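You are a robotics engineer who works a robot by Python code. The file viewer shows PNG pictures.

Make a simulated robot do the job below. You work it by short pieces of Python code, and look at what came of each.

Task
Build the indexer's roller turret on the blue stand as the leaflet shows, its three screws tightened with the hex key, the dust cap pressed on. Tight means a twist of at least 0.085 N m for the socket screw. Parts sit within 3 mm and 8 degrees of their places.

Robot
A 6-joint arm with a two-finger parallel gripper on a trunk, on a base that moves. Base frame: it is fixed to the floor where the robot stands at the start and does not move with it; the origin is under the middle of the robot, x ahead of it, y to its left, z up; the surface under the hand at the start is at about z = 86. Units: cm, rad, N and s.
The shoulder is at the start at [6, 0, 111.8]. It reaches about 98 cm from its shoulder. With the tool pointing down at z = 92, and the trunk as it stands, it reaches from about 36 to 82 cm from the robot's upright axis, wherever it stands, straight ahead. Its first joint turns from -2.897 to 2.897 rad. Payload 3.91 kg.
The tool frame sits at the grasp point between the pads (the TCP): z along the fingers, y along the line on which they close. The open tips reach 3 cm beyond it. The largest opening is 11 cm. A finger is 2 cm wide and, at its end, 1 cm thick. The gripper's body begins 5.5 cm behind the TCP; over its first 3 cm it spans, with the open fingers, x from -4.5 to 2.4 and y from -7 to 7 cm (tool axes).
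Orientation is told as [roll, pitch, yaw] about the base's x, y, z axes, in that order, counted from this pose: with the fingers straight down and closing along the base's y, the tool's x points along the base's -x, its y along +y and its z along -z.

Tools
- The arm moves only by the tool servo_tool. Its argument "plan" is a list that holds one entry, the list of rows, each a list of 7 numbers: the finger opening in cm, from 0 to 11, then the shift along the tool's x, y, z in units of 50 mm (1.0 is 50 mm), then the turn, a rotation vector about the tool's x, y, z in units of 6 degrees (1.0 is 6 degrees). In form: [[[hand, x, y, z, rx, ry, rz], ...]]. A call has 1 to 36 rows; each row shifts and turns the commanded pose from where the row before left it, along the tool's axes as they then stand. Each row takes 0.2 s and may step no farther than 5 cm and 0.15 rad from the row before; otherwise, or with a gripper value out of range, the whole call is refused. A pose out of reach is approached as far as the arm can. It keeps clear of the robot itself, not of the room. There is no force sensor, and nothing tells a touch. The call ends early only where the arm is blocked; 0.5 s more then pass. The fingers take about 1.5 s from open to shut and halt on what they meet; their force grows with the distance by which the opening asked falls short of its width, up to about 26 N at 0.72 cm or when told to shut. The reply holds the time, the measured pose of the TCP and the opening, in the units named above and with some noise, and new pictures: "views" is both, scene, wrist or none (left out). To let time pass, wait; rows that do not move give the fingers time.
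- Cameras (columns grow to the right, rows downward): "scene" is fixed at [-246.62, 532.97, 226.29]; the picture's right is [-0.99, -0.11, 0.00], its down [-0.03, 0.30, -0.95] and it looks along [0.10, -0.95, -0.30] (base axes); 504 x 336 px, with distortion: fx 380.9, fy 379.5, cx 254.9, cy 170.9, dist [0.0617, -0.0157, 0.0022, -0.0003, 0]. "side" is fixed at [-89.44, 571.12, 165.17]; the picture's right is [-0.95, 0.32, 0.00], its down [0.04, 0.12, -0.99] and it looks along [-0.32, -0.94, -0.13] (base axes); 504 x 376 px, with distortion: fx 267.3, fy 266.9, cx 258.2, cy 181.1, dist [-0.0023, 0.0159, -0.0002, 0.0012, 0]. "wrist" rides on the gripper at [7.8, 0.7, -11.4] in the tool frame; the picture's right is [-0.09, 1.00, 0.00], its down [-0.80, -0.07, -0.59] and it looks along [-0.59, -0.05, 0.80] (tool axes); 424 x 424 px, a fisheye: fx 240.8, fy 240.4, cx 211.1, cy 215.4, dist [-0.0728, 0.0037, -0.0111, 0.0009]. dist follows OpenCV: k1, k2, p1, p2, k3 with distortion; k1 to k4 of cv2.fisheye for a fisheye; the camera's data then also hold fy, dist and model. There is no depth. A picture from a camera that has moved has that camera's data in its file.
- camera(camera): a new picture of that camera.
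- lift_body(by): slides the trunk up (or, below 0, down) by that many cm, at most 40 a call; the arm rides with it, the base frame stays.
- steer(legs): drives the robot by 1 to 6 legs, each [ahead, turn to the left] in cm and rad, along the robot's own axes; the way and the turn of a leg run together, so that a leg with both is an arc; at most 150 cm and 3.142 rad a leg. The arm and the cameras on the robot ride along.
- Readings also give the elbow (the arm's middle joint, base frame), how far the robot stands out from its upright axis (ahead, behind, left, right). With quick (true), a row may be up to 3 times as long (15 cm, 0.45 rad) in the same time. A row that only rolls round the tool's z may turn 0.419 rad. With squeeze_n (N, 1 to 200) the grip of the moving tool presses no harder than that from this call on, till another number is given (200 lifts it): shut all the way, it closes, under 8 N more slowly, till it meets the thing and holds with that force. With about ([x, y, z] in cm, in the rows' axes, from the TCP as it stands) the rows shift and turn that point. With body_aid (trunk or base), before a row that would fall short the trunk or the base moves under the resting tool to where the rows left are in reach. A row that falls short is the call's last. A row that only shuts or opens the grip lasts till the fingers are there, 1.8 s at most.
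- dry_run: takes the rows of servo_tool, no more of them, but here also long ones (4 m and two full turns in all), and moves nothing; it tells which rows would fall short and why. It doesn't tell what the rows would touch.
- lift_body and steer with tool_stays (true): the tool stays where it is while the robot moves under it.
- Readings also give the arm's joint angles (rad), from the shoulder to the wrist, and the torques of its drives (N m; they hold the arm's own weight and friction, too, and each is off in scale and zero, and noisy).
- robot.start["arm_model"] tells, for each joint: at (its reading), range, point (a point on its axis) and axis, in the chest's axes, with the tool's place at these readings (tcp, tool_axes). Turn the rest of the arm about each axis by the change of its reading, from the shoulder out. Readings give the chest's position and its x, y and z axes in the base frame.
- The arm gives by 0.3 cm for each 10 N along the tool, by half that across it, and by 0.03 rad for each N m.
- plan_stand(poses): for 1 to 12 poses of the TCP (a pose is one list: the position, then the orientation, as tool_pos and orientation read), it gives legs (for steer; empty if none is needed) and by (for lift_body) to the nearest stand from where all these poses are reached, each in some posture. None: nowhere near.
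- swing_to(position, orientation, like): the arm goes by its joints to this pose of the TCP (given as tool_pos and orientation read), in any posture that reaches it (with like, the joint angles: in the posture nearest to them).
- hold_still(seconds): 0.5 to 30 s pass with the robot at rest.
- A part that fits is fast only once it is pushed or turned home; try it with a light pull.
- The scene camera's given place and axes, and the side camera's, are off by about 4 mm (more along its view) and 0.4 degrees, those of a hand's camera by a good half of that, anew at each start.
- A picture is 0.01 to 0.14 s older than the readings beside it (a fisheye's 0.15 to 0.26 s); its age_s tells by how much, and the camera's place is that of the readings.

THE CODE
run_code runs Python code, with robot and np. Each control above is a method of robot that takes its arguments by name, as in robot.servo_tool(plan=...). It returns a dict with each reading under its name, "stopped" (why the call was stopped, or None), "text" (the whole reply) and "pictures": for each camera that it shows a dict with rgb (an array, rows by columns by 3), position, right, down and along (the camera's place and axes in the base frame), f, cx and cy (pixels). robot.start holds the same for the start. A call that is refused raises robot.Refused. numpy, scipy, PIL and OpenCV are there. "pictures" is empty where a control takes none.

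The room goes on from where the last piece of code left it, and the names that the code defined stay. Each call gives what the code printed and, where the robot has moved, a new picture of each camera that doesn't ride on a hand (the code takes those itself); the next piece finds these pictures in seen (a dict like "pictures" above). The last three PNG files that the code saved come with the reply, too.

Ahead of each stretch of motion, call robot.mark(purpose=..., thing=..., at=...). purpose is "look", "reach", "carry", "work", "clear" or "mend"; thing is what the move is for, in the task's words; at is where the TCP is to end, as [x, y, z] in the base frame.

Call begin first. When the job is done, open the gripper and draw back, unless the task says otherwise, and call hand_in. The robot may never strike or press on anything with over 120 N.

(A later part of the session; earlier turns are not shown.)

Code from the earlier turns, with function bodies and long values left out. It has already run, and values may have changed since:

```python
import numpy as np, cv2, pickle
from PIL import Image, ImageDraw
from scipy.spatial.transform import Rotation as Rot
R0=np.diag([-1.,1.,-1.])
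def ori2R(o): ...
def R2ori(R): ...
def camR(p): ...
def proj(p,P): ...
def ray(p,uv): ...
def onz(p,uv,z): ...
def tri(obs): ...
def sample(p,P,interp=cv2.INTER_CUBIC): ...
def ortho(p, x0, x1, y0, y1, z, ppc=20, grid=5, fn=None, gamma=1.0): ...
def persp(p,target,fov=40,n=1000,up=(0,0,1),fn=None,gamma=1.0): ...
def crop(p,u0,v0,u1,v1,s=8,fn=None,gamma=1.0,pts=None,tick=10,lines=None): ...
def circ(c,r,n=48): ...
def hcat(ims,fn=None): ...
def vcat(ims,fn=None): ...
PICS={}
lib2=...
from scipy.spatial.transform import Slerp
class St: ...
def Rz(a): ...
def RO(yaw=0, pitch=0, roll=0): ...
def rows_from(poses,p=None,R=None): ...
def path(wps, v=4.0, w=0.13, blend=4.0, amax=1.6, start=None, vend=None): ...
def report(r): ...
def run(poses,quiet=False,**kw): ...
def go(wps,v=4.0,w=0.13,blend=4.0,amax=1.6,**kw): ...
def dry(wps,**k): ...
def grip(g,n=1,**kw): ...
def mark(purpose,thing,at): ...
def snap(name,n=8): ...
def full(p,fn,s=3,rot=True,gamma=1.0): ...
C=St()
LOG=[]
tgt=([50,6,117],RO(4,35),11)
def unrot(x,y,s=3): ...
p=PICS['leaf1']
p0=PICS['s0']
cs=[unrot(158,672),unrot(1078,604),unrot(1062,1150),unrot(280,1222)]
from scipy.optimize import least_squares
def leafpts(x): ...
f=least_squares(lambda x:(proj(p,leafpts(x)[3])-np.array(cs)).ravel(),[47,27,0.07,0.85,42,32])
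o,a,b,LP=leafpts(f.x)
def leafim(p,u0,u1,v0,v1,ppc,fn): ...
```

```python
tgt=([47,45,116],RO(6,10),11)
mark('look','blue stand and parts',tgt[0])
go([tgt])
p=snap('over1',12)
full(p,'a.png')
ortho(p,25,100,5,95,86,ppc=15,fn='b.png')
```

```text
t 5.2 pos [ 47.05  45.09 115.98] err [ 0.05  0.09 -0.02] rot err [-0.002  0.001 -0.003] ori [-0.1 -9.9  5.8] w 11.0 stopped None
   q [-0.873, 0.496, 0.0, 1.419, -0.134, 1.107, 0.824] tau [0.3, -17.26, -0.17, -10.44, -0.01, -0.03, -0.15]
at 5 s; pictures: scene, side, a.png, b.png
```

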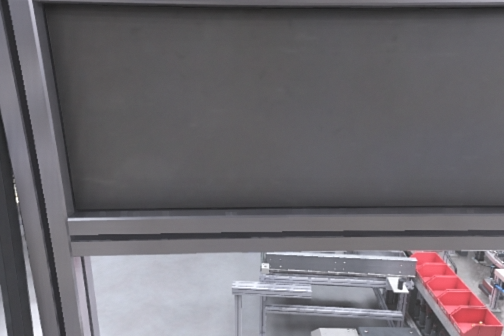

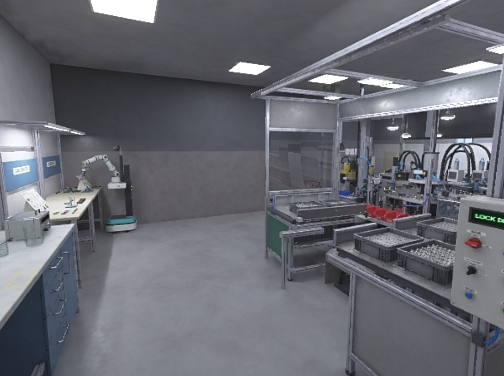

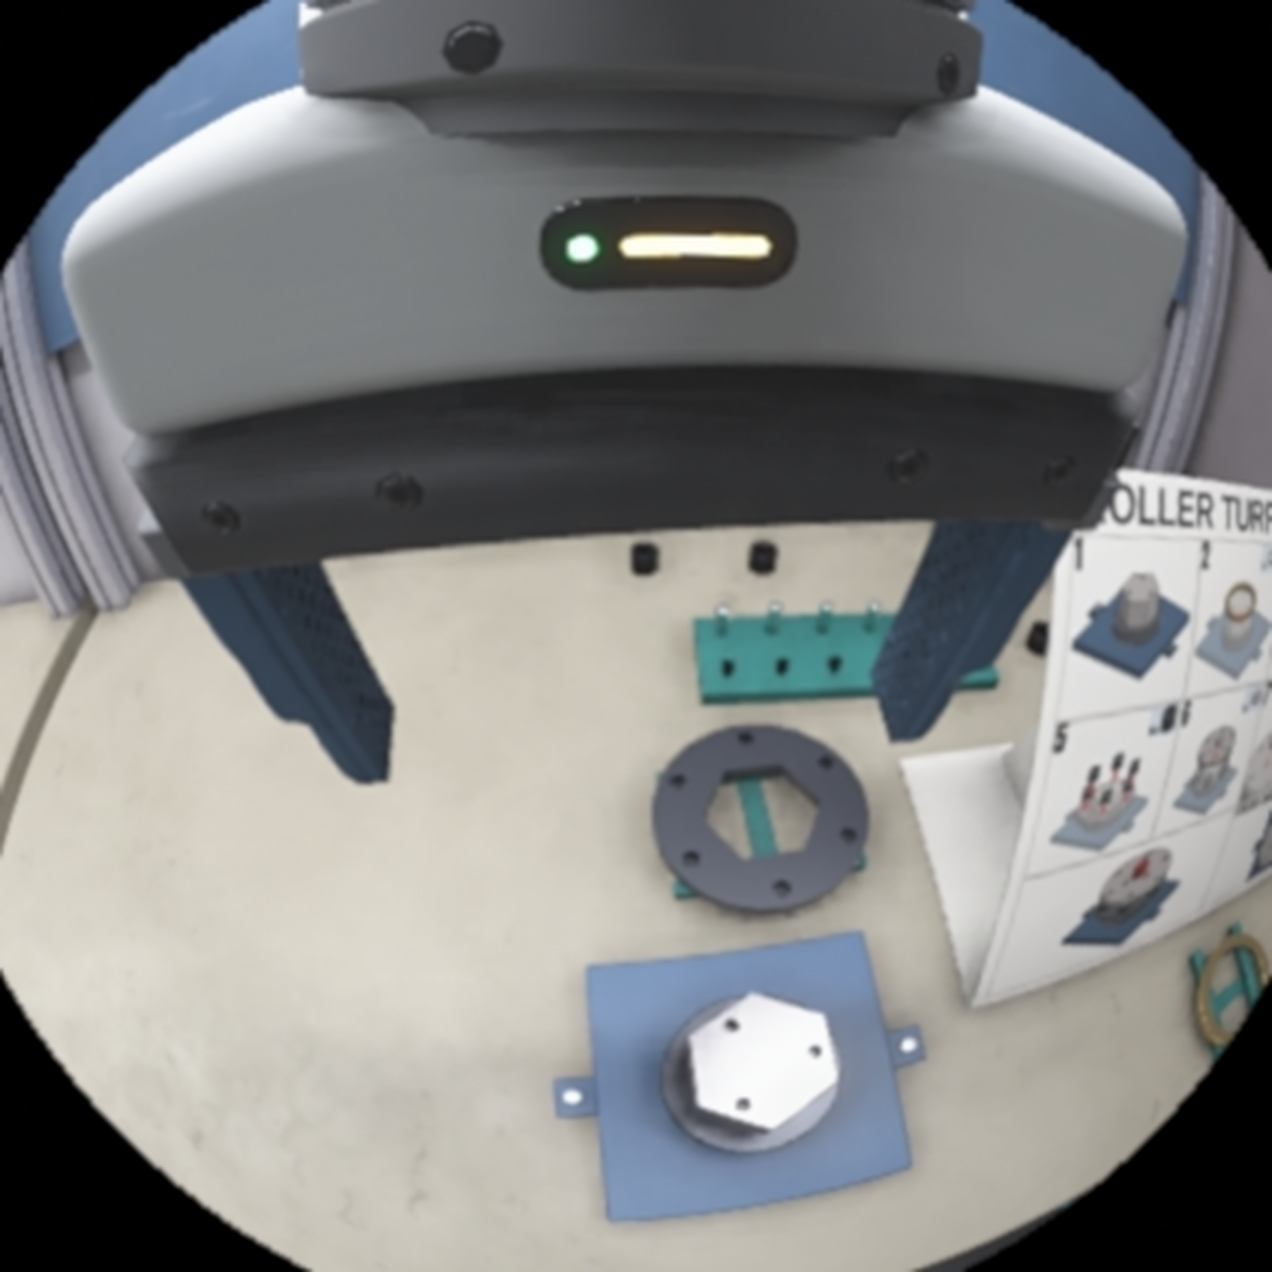

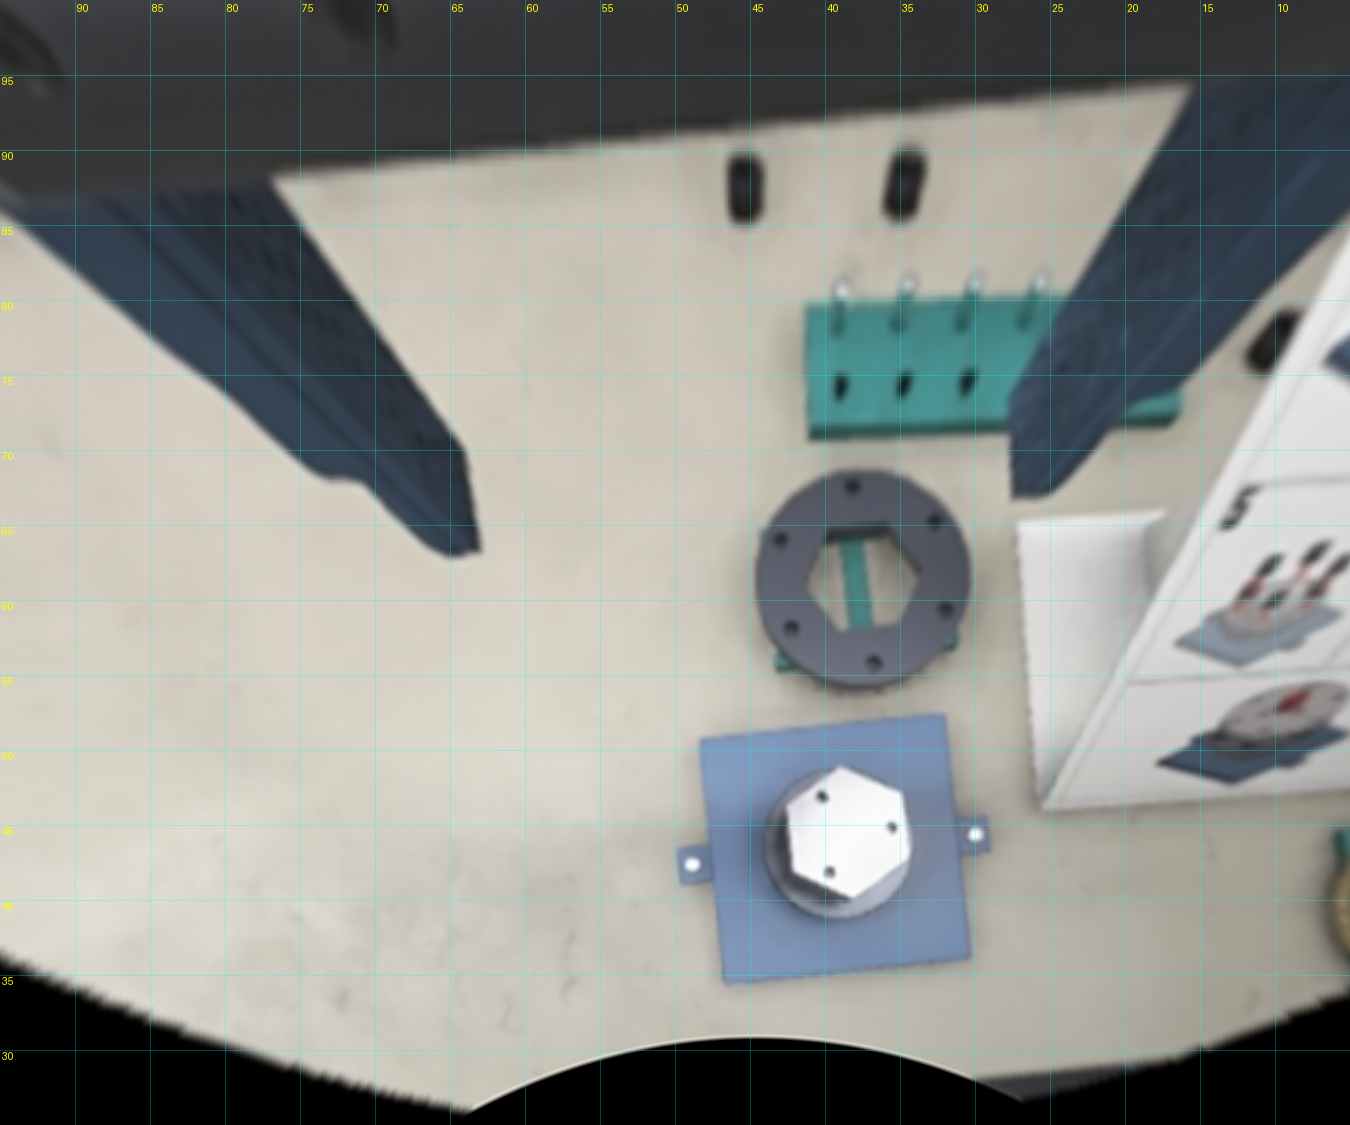

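```python
lib3=r'''
AM=robot.start['arm_model']
JI=[0,1,3,4,5,6]
def fk(q,chest=None,axes=None,all_=False):
    Rr=np.eye(3); t=np.zeros(3); pts=[]
    for j in range(7):
        pt=np.array(AM['point'][j]); pts.append(Rr@pt+t)
        ax=np.array(AM['axis'][j])
        if np.linalg.norm(ax)<.5: continue
        Q=Rot.from_rotvec(ax/np.linalg.norm(ax)*(q[j]-AM['at'][j])).as_matrix()
        t=t+Rr@(pt-Q@pt); Rr=Rr@Q
    p=Rr@np.array(AM['tcp'])+t; Rt=Rr@np.array(AM['tool_axes']).T; pts=np.array(pts)
    if chest is not None:
        A=np.array(axes).T; p=A@p+chest; Rt=A@Rt; pts=pts@A.T+chest
    return (p,Rt,pts) if all_ else (p,Rt)
def ik(p,R,q0,chest,axes):
    from scipy.optimize import least_squares
    def f(x):
        q=np.zeros(7); q[JI]=x; a,b=fk(q,chest,axes)
        return np.r_[a-p,20*Rot.from_matrix(b@R.T).as_rotvec()]
    s=least_squares(f,np.array(q0)[JI]); q=np.zeros(7); q[JI]=s.x
    rg=np.array(AM['range']); m=np.minimum(q-rg[:,0],rg[:,1]-q)[JI]
    return q,np.abs(s.fun).max(),m.min()
'''
open('lib3.py','w').write(lib3); exec(lib3)
for L in LOG:
    a_,b_=fk(L['q'],L['chest'],L['axes']); print(a_,L['mp'],L['cp'],Rot.from_matrix(b_@L['cR'].T).as_rotvec(),L['chest'])
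print(C.r['text'])
for n in ['leaf1','over1']:
    p=PICS[n]; print(p['mR'].T@(p['position']-p['mp']), p['cR'].T@(p['position']-p['cp'])); print(camR(p)@p['mR'])
p=PICS['over1']
crop(p,110,10,240,125,10,'a.png')
crop(p,85,110,220,250,9,'b.png')
S=[robot.camera(camera='side')['pictures']['side'] for i in range(30)]
sp=dict(S[0]); sp['rgb']=np.mean([q['rgb'].astype(float) for q in S],0).round().astype(np.uint8)
crop(sp,45,160,145,245,12,'c.png',gamma=0.8)
```

```text
[ 50.006   6.059 117.168] [ 50.3    5.91 117.08] [ 50.   6. 117.] [ 0.002  0.004 -0.002] [ -0.11   0.08 111.87]
[ 46.913  45.24  116.127] [ 47.05  45.09 115.98] [ 47.  45. 116.] [-0.001  0.003 -0.003] [ -0.13   0.09 111.87]
time: 5.2
tool_pos: [47.05, 45.09, 115.98]
orientation: [-0.002, -0.173, 0.102]
gripper_width: 11.0
joint angles: [-0.873, 0.496, 0.0, 1.419, -0.134, 1.107, 0.824]
joint torques: [0.3, -17.26, -0.17, -10.44, -0.01, -0.03, -0.15]
elbow: [20.7, 17.19, 145.01]
joints allow a turn about the tool's z of: [2.094, -3.84]
trunk travel left (down, up): [-54.3, 6.7]
robot x, y, heading: [0.16, -0.13, -0.002]
stands out: [50.7, 26.0, 52.2, 26.3]
chest position: [-0.13, 0.09, 111.87]
chest axes: [[1.0, 0.0, -0.0001], [0.0, 1.0, -0.0001], [0.0001, 0.0001, 1.0]]
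[  7.859   0.726 -11.591] [  7.56    0.643 -11.495]
[[-0.086  0.996 -0.002]
 [-0.804 -0.07  -0.591]
 [-0.589 -0.049  0.807]]
[  7.842   0.648 -11.432] [  7.767   0.781 -11.412]
[[-0.089  0.996  0.   ]
 [-0.802 -0.071 -0.593]
 [-0.59  -0.053  0.805]]
at 5 s; pictures: a.png, b.png, c.png
```

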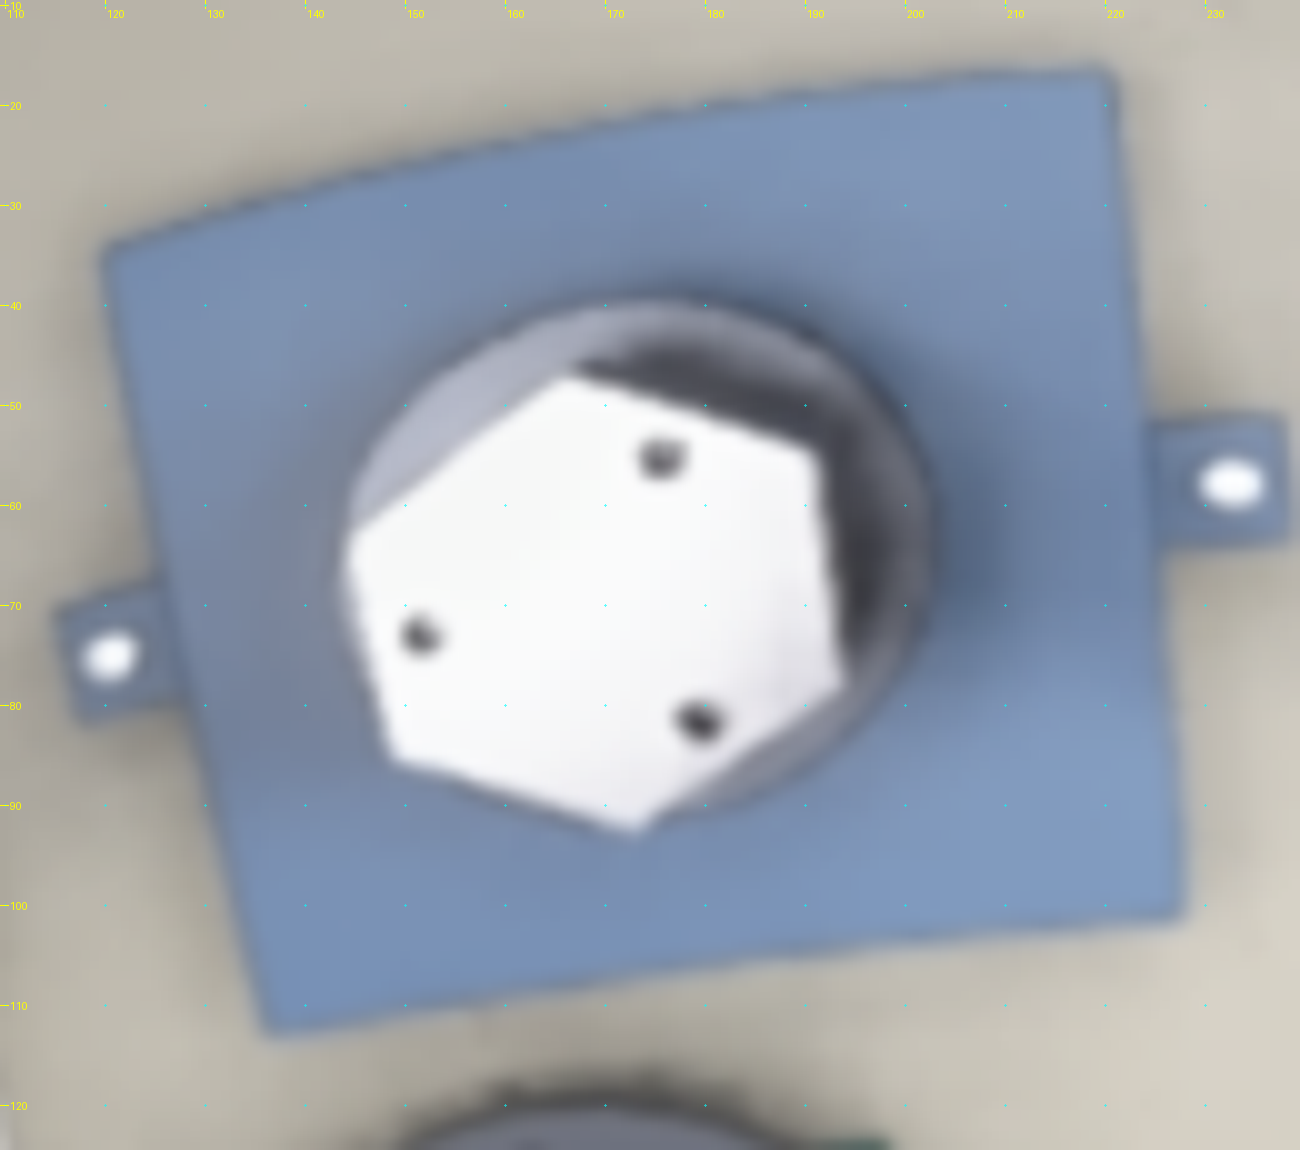

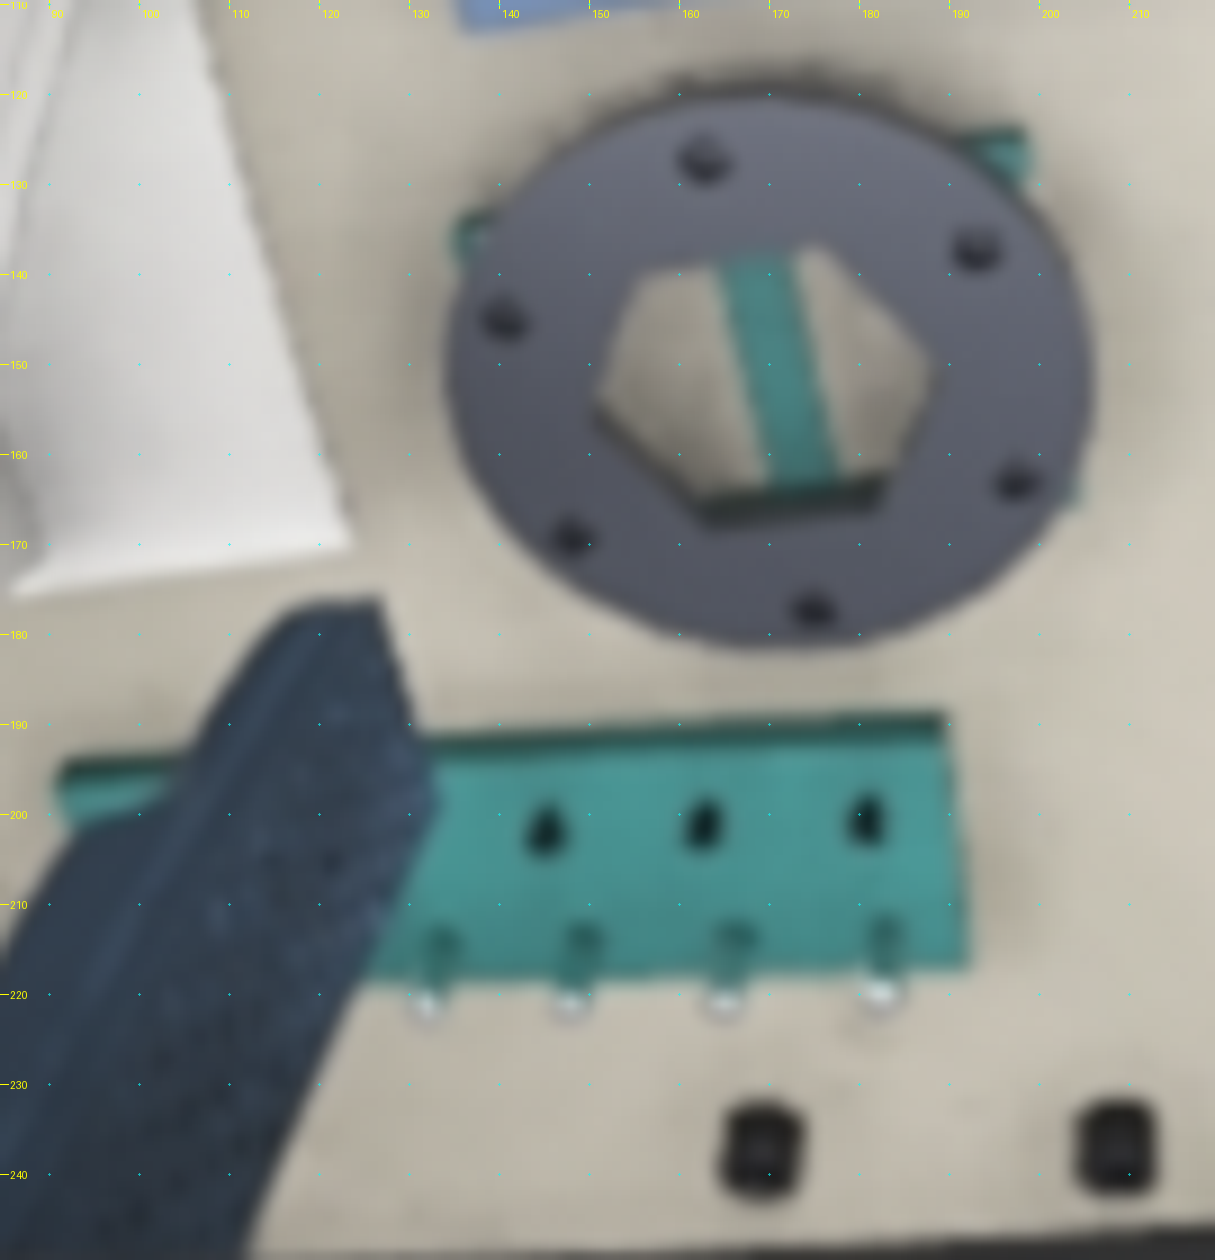

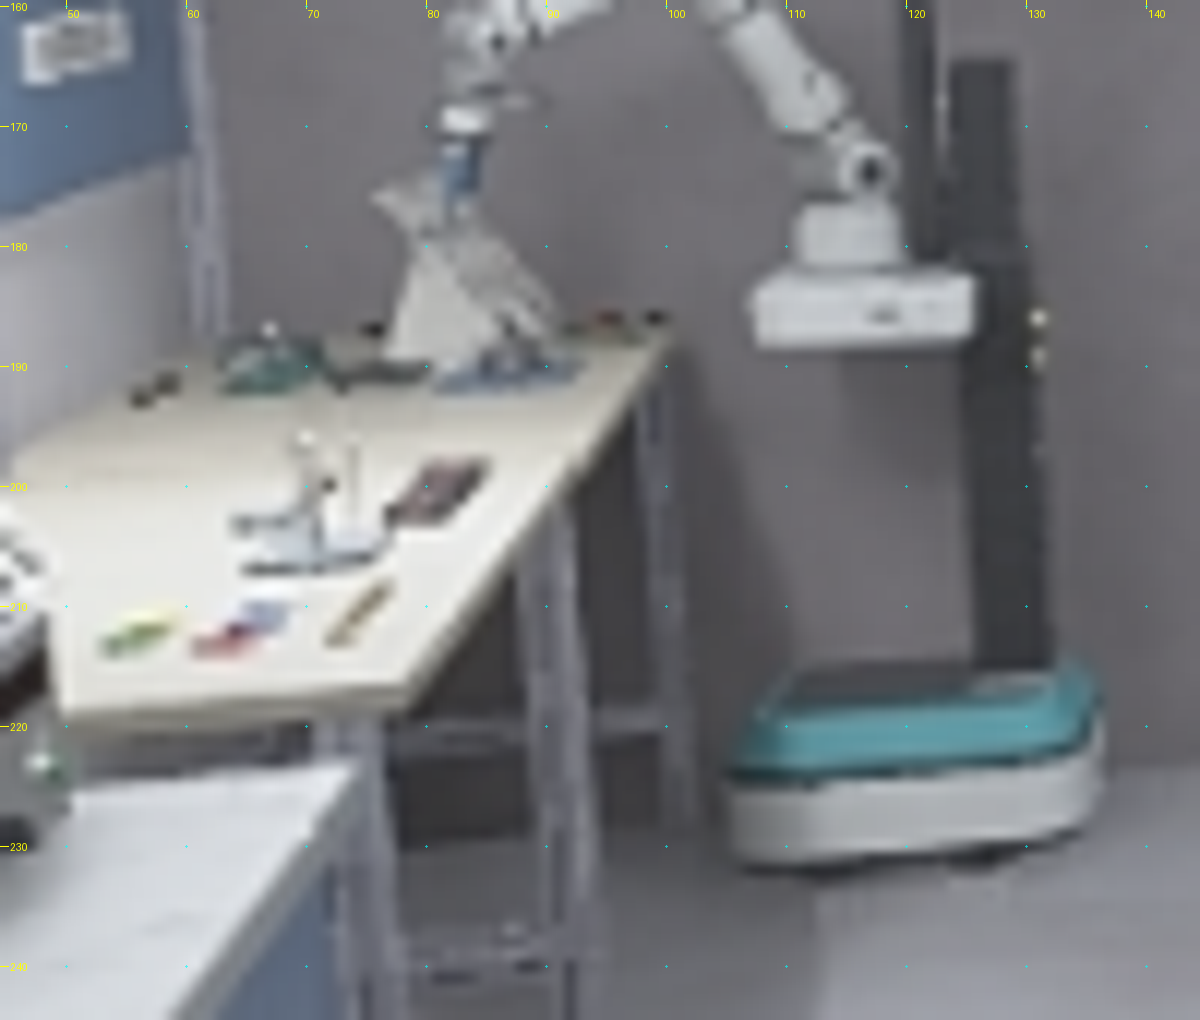

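```python
tgt=([40,3.2,97],RO(7,0),11)
mark('reach','brass ring',[40,3.2,90])
go([([41,10,110],RO(7,2),11),tgt],blend=8)
p=snap('ring1',10)
full(p,'a.png')
hcat([ortho(PICS[n],32,48,-5,11,88,ppc=40,grid=1) for n in ['s0','ring1']],'b.png')
print(p['mR'].T@(p['position']-p['mp']), p['cR'].T@(p['position']-p['cp'])); print(camR(p)@p['cR'])
```

```text
t 8.7 pos [40.11  3.25 97.12] err [0.11 0.05 0.12] rot err [0.002 0.002 0.002] ori [0.1 0.1 7.1] w 11.0 stopped None
   q [-0.096, 0.281, 0.0, 2.409, 0.005, 0.456, -0.031] tau [-1.4, -10.48, 0.2, -5.31, -0.1, 0.22, -0.09]
[  7.813   0.742 -11.293] [  7.677   0.741 -11.43 ]
[[-0.086  0.996 -0.002]
 [-0.803 -0.07  -0.591]
 [-0.589 -0.049  0.806]]
at 9 s; pictures: scene, side, a.png, b.png
```

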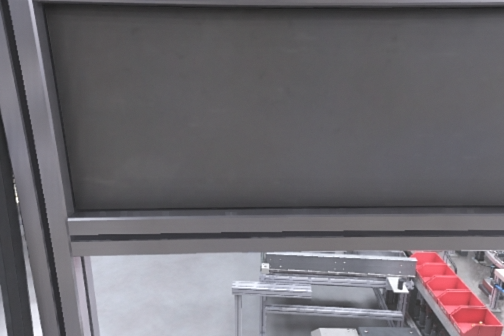

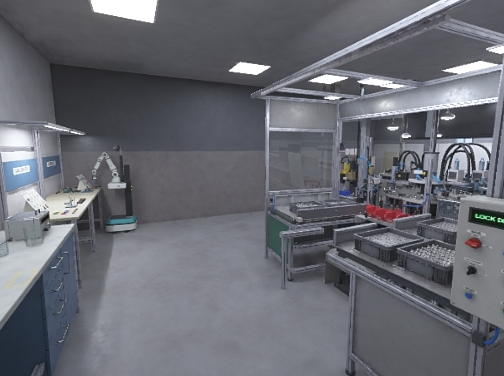

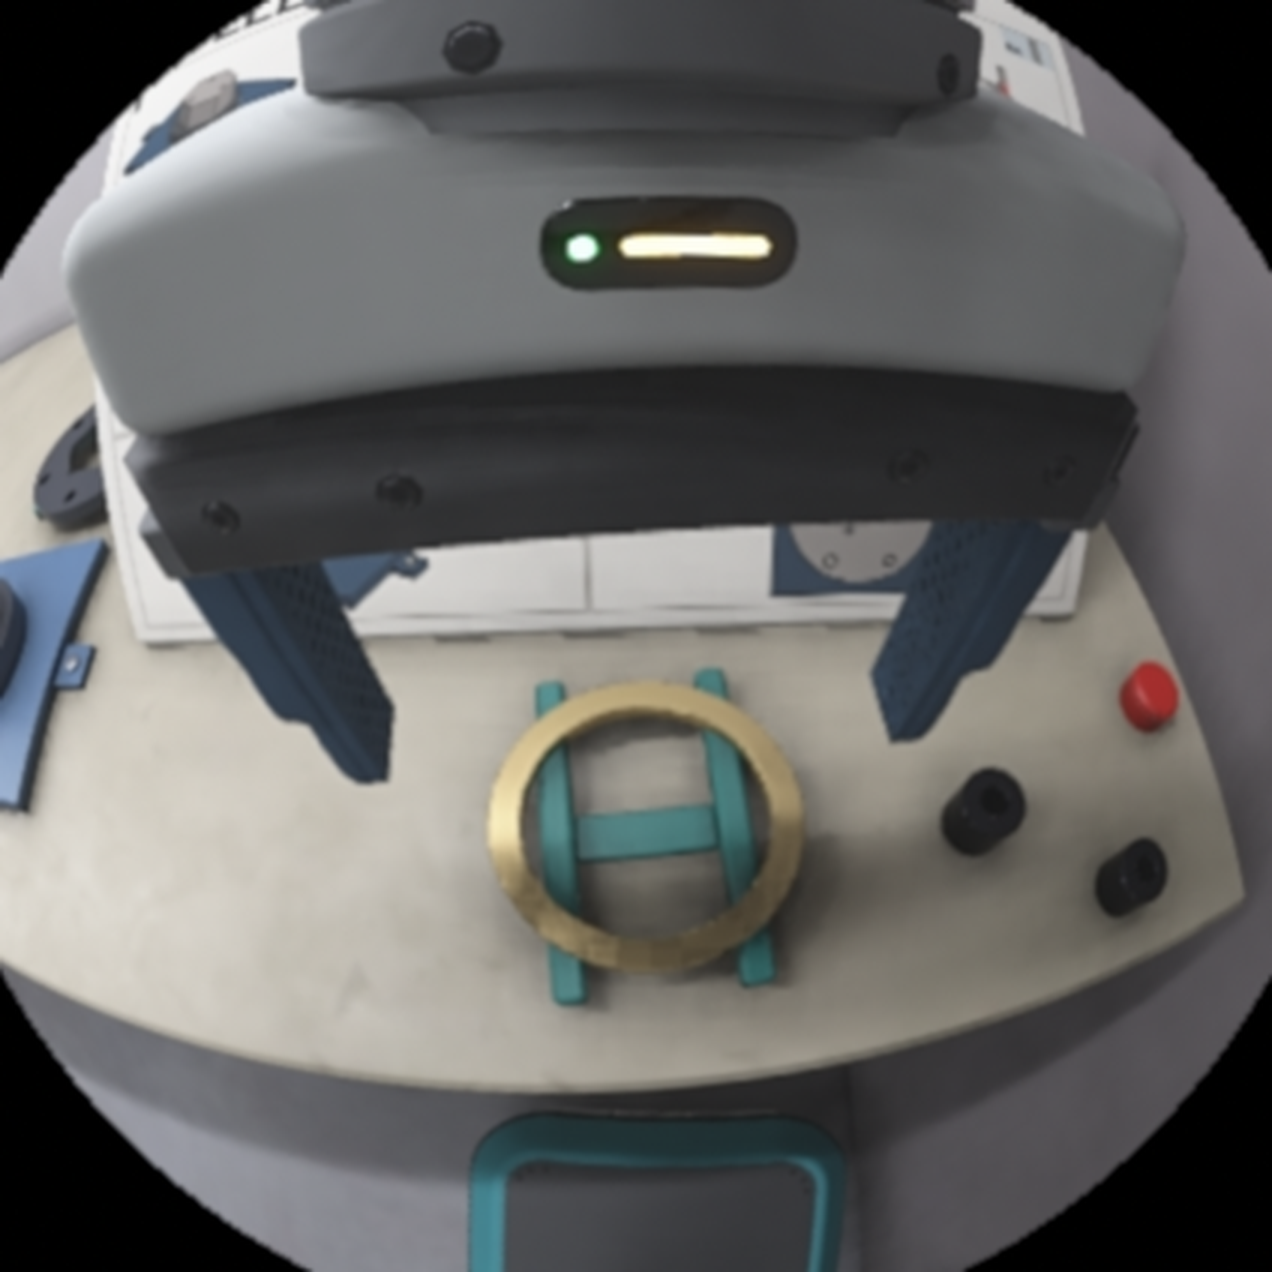

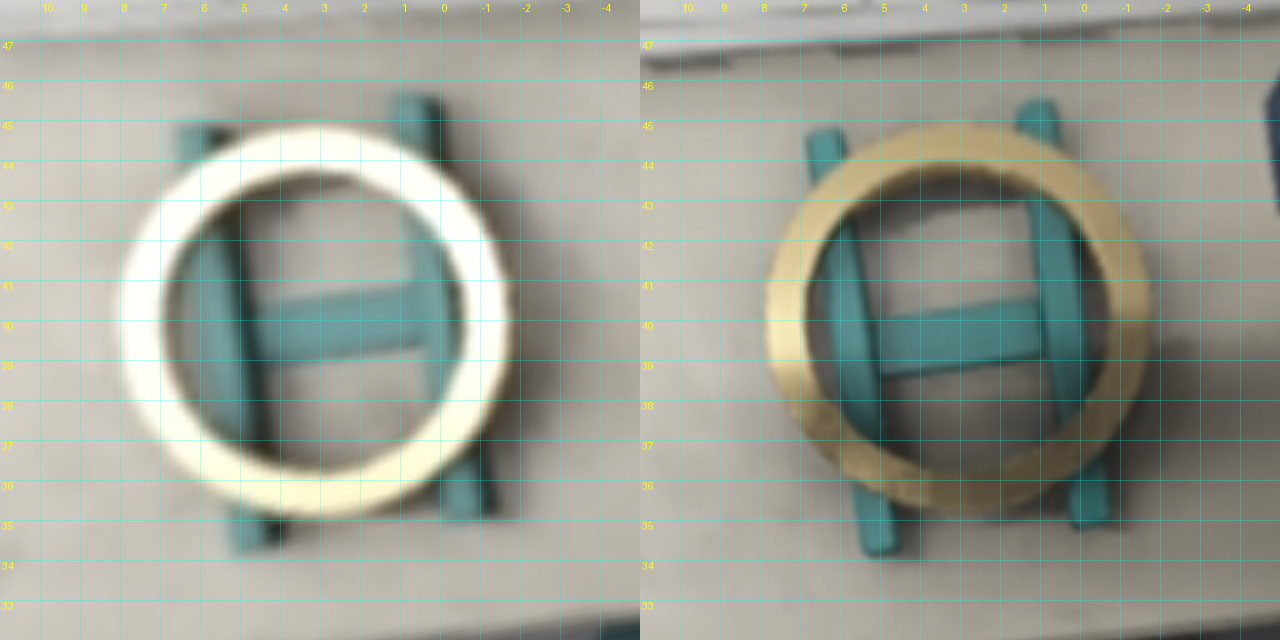

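```python
# mount estimate (as reported) from readings
def mount_est():
    ts=[];Rs=[]
    for n,p in PICS.items():
        if 'mp' in p: ts.append(p['mR'].T@(p['position']-p['mp'])); Rs.append(camR(p)@p['mR'])
    return np.mean(ts,0),Rot.from_matrix(np.array(Rs)).mean().as_matrix(),np.std(ts,0)
PICS['s0']['mp']=np.array(robot.start['tool_pos']); PICS['s0']['mR']=ori2R(robot.start['orientation'])
Mt,MR,sd=mount_est(); print(Mt,MR,sd)
def intool(p):
    q=dict(p); q['position']=Mt; q['right'],q['down'],q['along']=MR; return q
def toolpose(p):
    R=camR(p).T@MR; return p['position']-R@Mt,R
q=intool(PICS['ring1'])
def plane_y(q,y,x0=-3,x1=3,z0=-4,z1=5,ppc=80,gamma=0.6):
    X,Z=np.meshgrid(np.arange(x0,x1,1/ppc),np.arange(z0,z1,1/ppc))
    A=sample(q,np.stack([X,np.full_like(X,y),Z],-1)); A=(255*(A/255.)**gamma).astype(np.uint8)
    im=Image.fromarray(A); d=ImageDraw.Draw(im,'RGBA')
    for x in range(int(x0),int(x1)+1): d.line([((x-x0)*ppc,0),((x-x0)*ppc,im.height)],fill=(0,255,255,70)); d.text(((x-x0)*ppc+2,2),str(x),fill=(255,255,0))
    for z in range(int(z0),int(z1)+1): d.line([(0,(z-z0)*ppc),(im.width,(z-z0)*ppc)],fill=(0,255,255,70)); d.text((2,(z-z0)*ppc),str(z),fill=(255,255,0))
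    return im
q2=intool(PICS['over1'])
hcat([plane_y(q2,-5.5),plane_y(q2,5.5),plane_y(q,-5.5)],'a.png')
p=PICS['ring1']
crop(p,380,140,424,290,8,'b.png',gamma=0.7)
crop(p,0,105,115,215,10,'c.png',gamma=0.7)
print(tri([(PICS['ring1'],unrot(1245,893)),(PICS['s0'],(518/3-.5,157/3-.5))]))
print(tri([(PICS['ring1'],unrot(72,664)),(PICS['over1'],(120.4,75.2)),(PICS['s0'],(1256/3-.5,376/3-.5))]))
```

```text
[  7.836   0.717 -11.431] [[-0.087  0.996 -0.   ]
 [-0.802 -0.07  -0.593]
 [-0.591 -0.052  0.805]] [0.017 0.041 0.106]
(array([ 34.661, -23.313,  86.515]), [[-0.26, -0.82], [0.26, 0.7]])
(array([44.291, 30.36 , 87.336]), [[0.24, -1.02], [-0.18, 0.87], [0.05, -0.01]])
at 9 s; pictures: a.png, b.png, c.png
```

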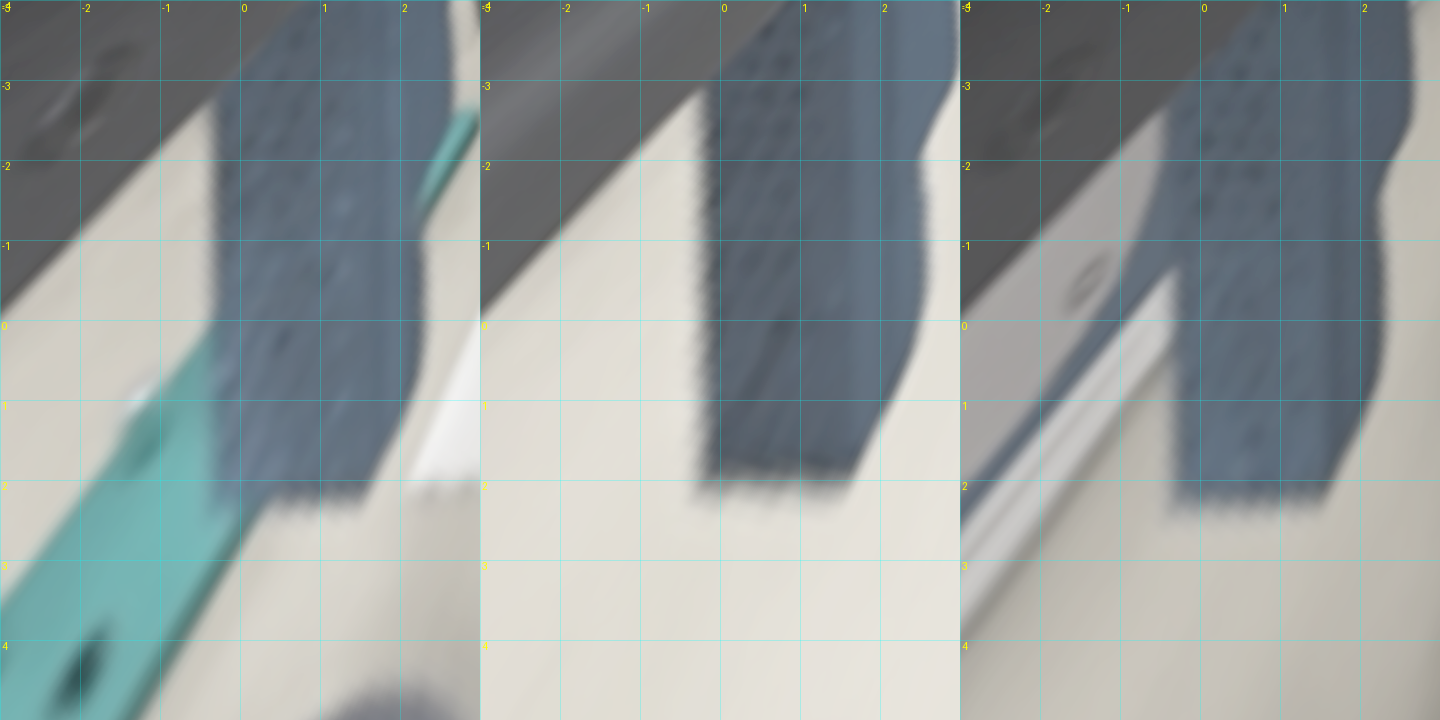

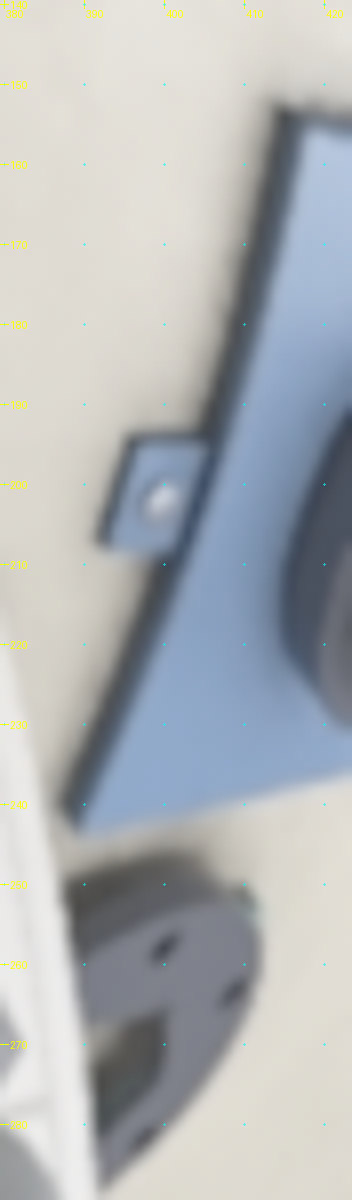

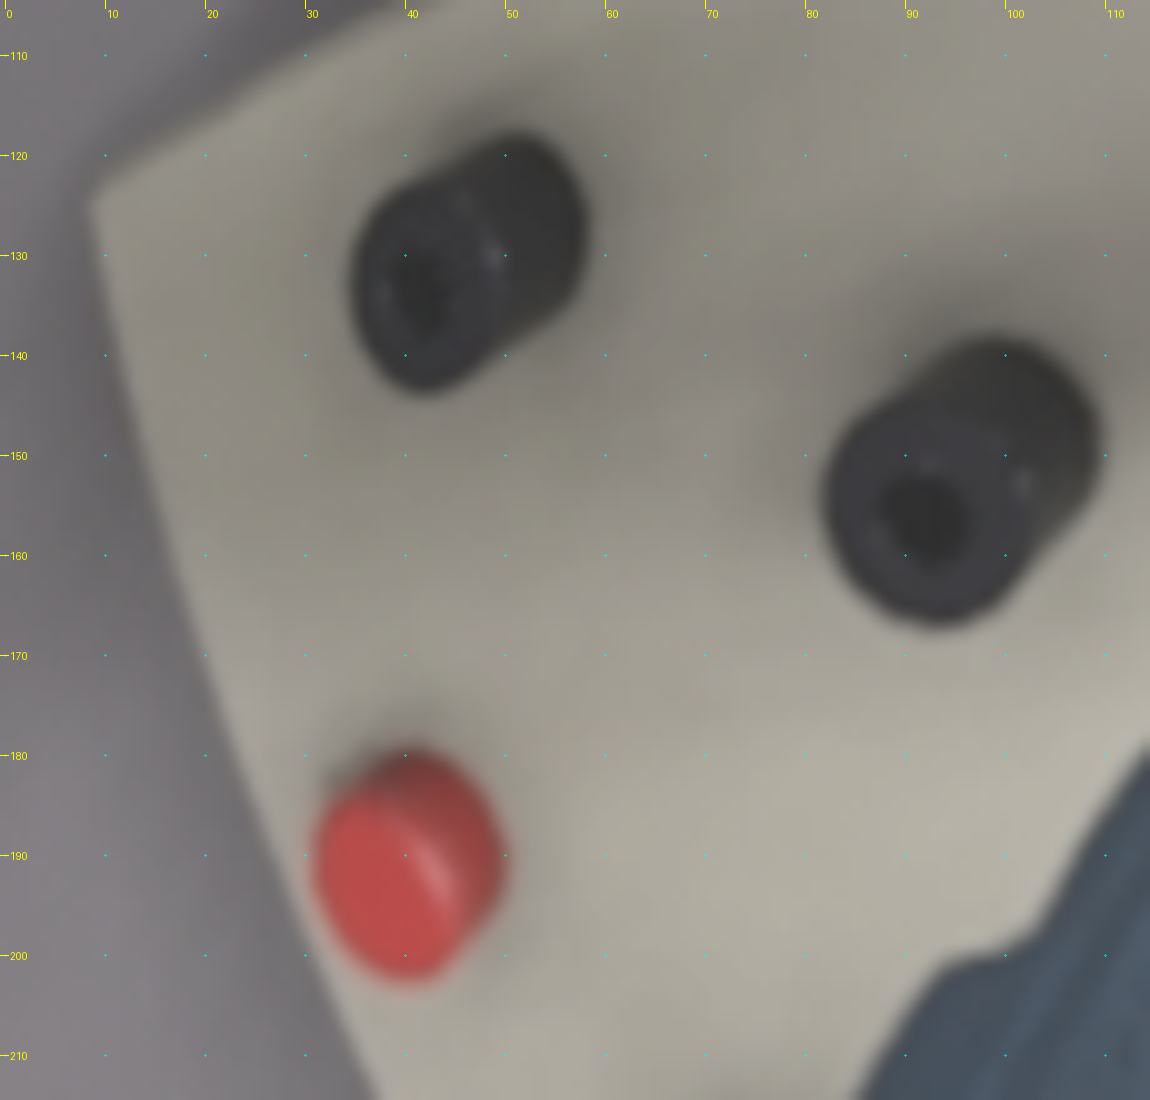

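```python
mark('reach','brass ring',[40.1,3.1,89.9])
go([([40.1,3.1,89.9],RO(7,0),11)],v=2.5,amax=1.0)
p=snap('ring2',8)
grip(0)
p2=snap('ring3',8)
hcat([crop(p,90,110,330,300,3,tick=0),crop(p2,90,110,330,300,3,tick=0)],'a.png')
hcat([ortho(PICS[n],32,48,-5,11,88,ppc=40,grid=1) for n in ['ring2','ring3']],'b.png')
print(toolpose(p)[0],toolpose(p2)[0])
```

```text
t 10.0 pos [40.22  3.27 89.85] err [ 0.12  0.17 -0.05] rot err [0.002 0.002 0.002] ori [0.1 0.1 7.1] w 11.0 stopped None
   q [-0.093, 0.482, 0.0, 2.419, 0.005, 0.243, -0.038] tau [-0.01, -12.55, 0.14, -3.83, -0.03, 0.17, -0.11]
t 11.1 pos [40.23  3.25 89.83] err [ 0.13  0.15 -0.07] rot err [0.002 0.002 0.002] ori [0.1 0.1 7.1] w 9.56 stopped None
   q [-0.091, 0.483, 0.0, 2.419, 0.005, 0.243, -0.038] tau [-0.81, -11.96, 0.65, -3.92, -0.01, 0.18, -0.09]
[40.323  3.063 89.942] [40.335  3.041 89.923]
at 11 s; pictures: scene, side, a.png, b.png
```

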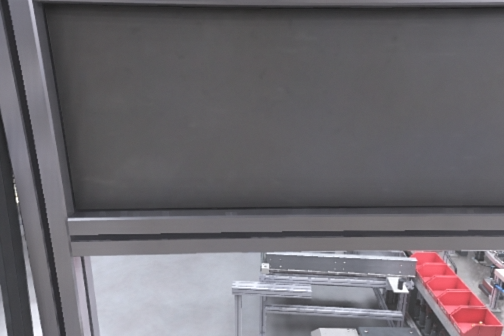

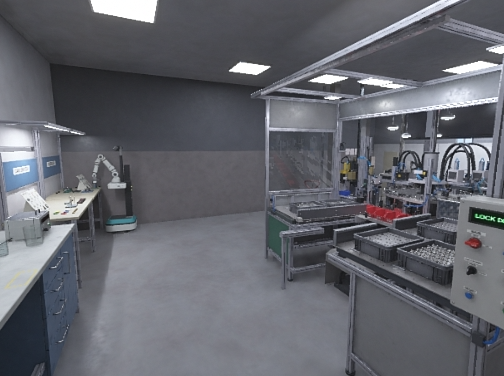

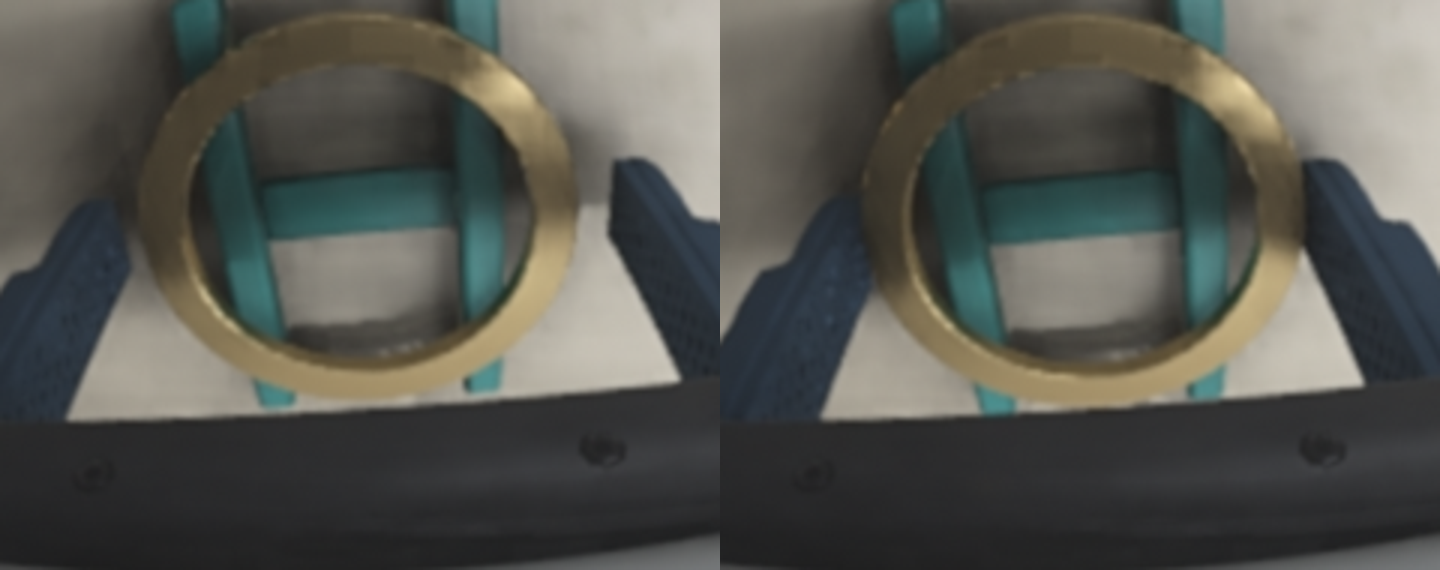

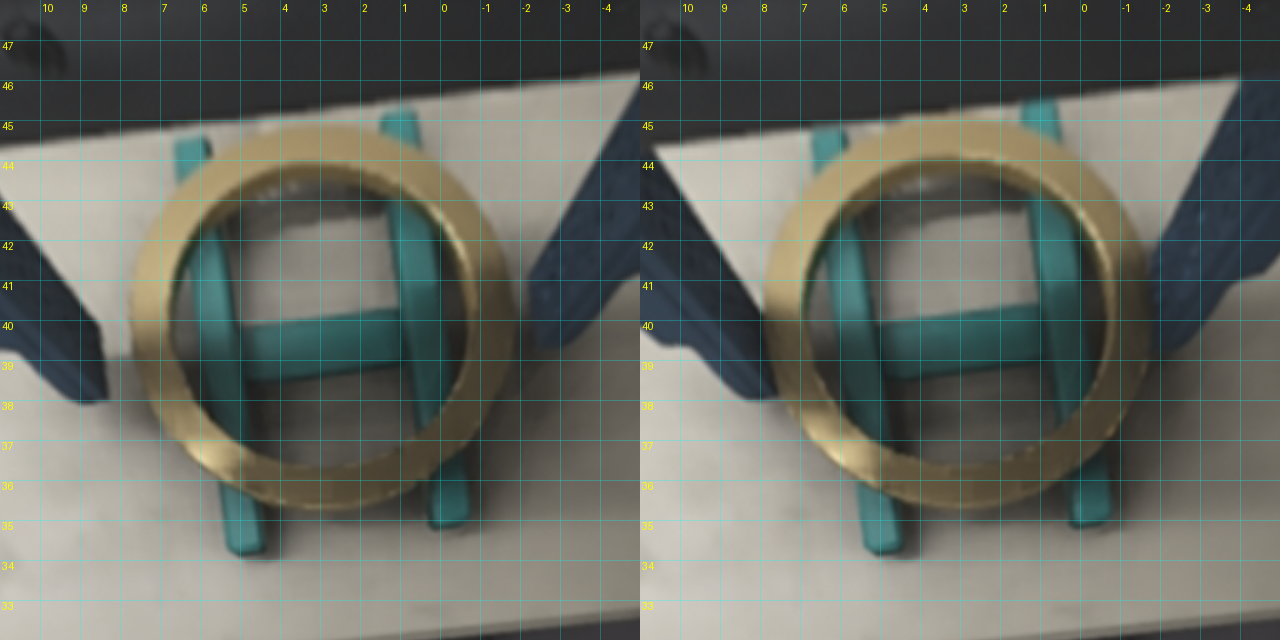

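```python
p=PICS['over1']
cs=np.array([[119.6,34.3],[221,16.2],[228.2,101.6],[135.8,113.3]])
print(onz(p,cs,87.2), onz(p,cs,87.2).mean(0))
hx=np.array([[166.2,47],[191.2,54.6],[194.2,78.2],[173,92.7],[148.8,85.6],[144.4,63.2]])
for z in [91,92,93]: print(z,onz(p,hx,z).mean(0))
mark('carry','brass ring',[43.1,39.5,91.5])
go([([40.1,3.3,98.5],RO(7,0),0),([42.9,39.4,99],RO(6,0),0)],blend=5)
p=snap('hub1',10)
full(p,'a.png')
crop(p,110,90,310,260,6,'b.png')
```

```text
[[36.125 30.732 87.2  ]
 [34.436 46.718 87.2  ]
 [50.328 48.295 87.2  ]
 [51.947 32.333 87.2  ]] [43.209 39.52  87.2  ]
91 [43.618 39.319 91.   ]
92 [43.438 39.476 92.   ]
93 [43.258 39.632 93.   ]
t 14.5 pos [42.98 39.49 99.  ] err [0.08 0.09 0.  ] rot err [-0.002  0.003  0.   ] ori [-0.1  0.2  6. ] w 9.56 stopped None
   q [-0.817, 0.588, 0.0, 1.768, 0.002, 0.787, 0.709] tau [-0.77, -17.85, 0.14, -8.83, 0.08, 0.07, -0.16]
at 14 s; pictures: scene, side, a.png, b.png
```

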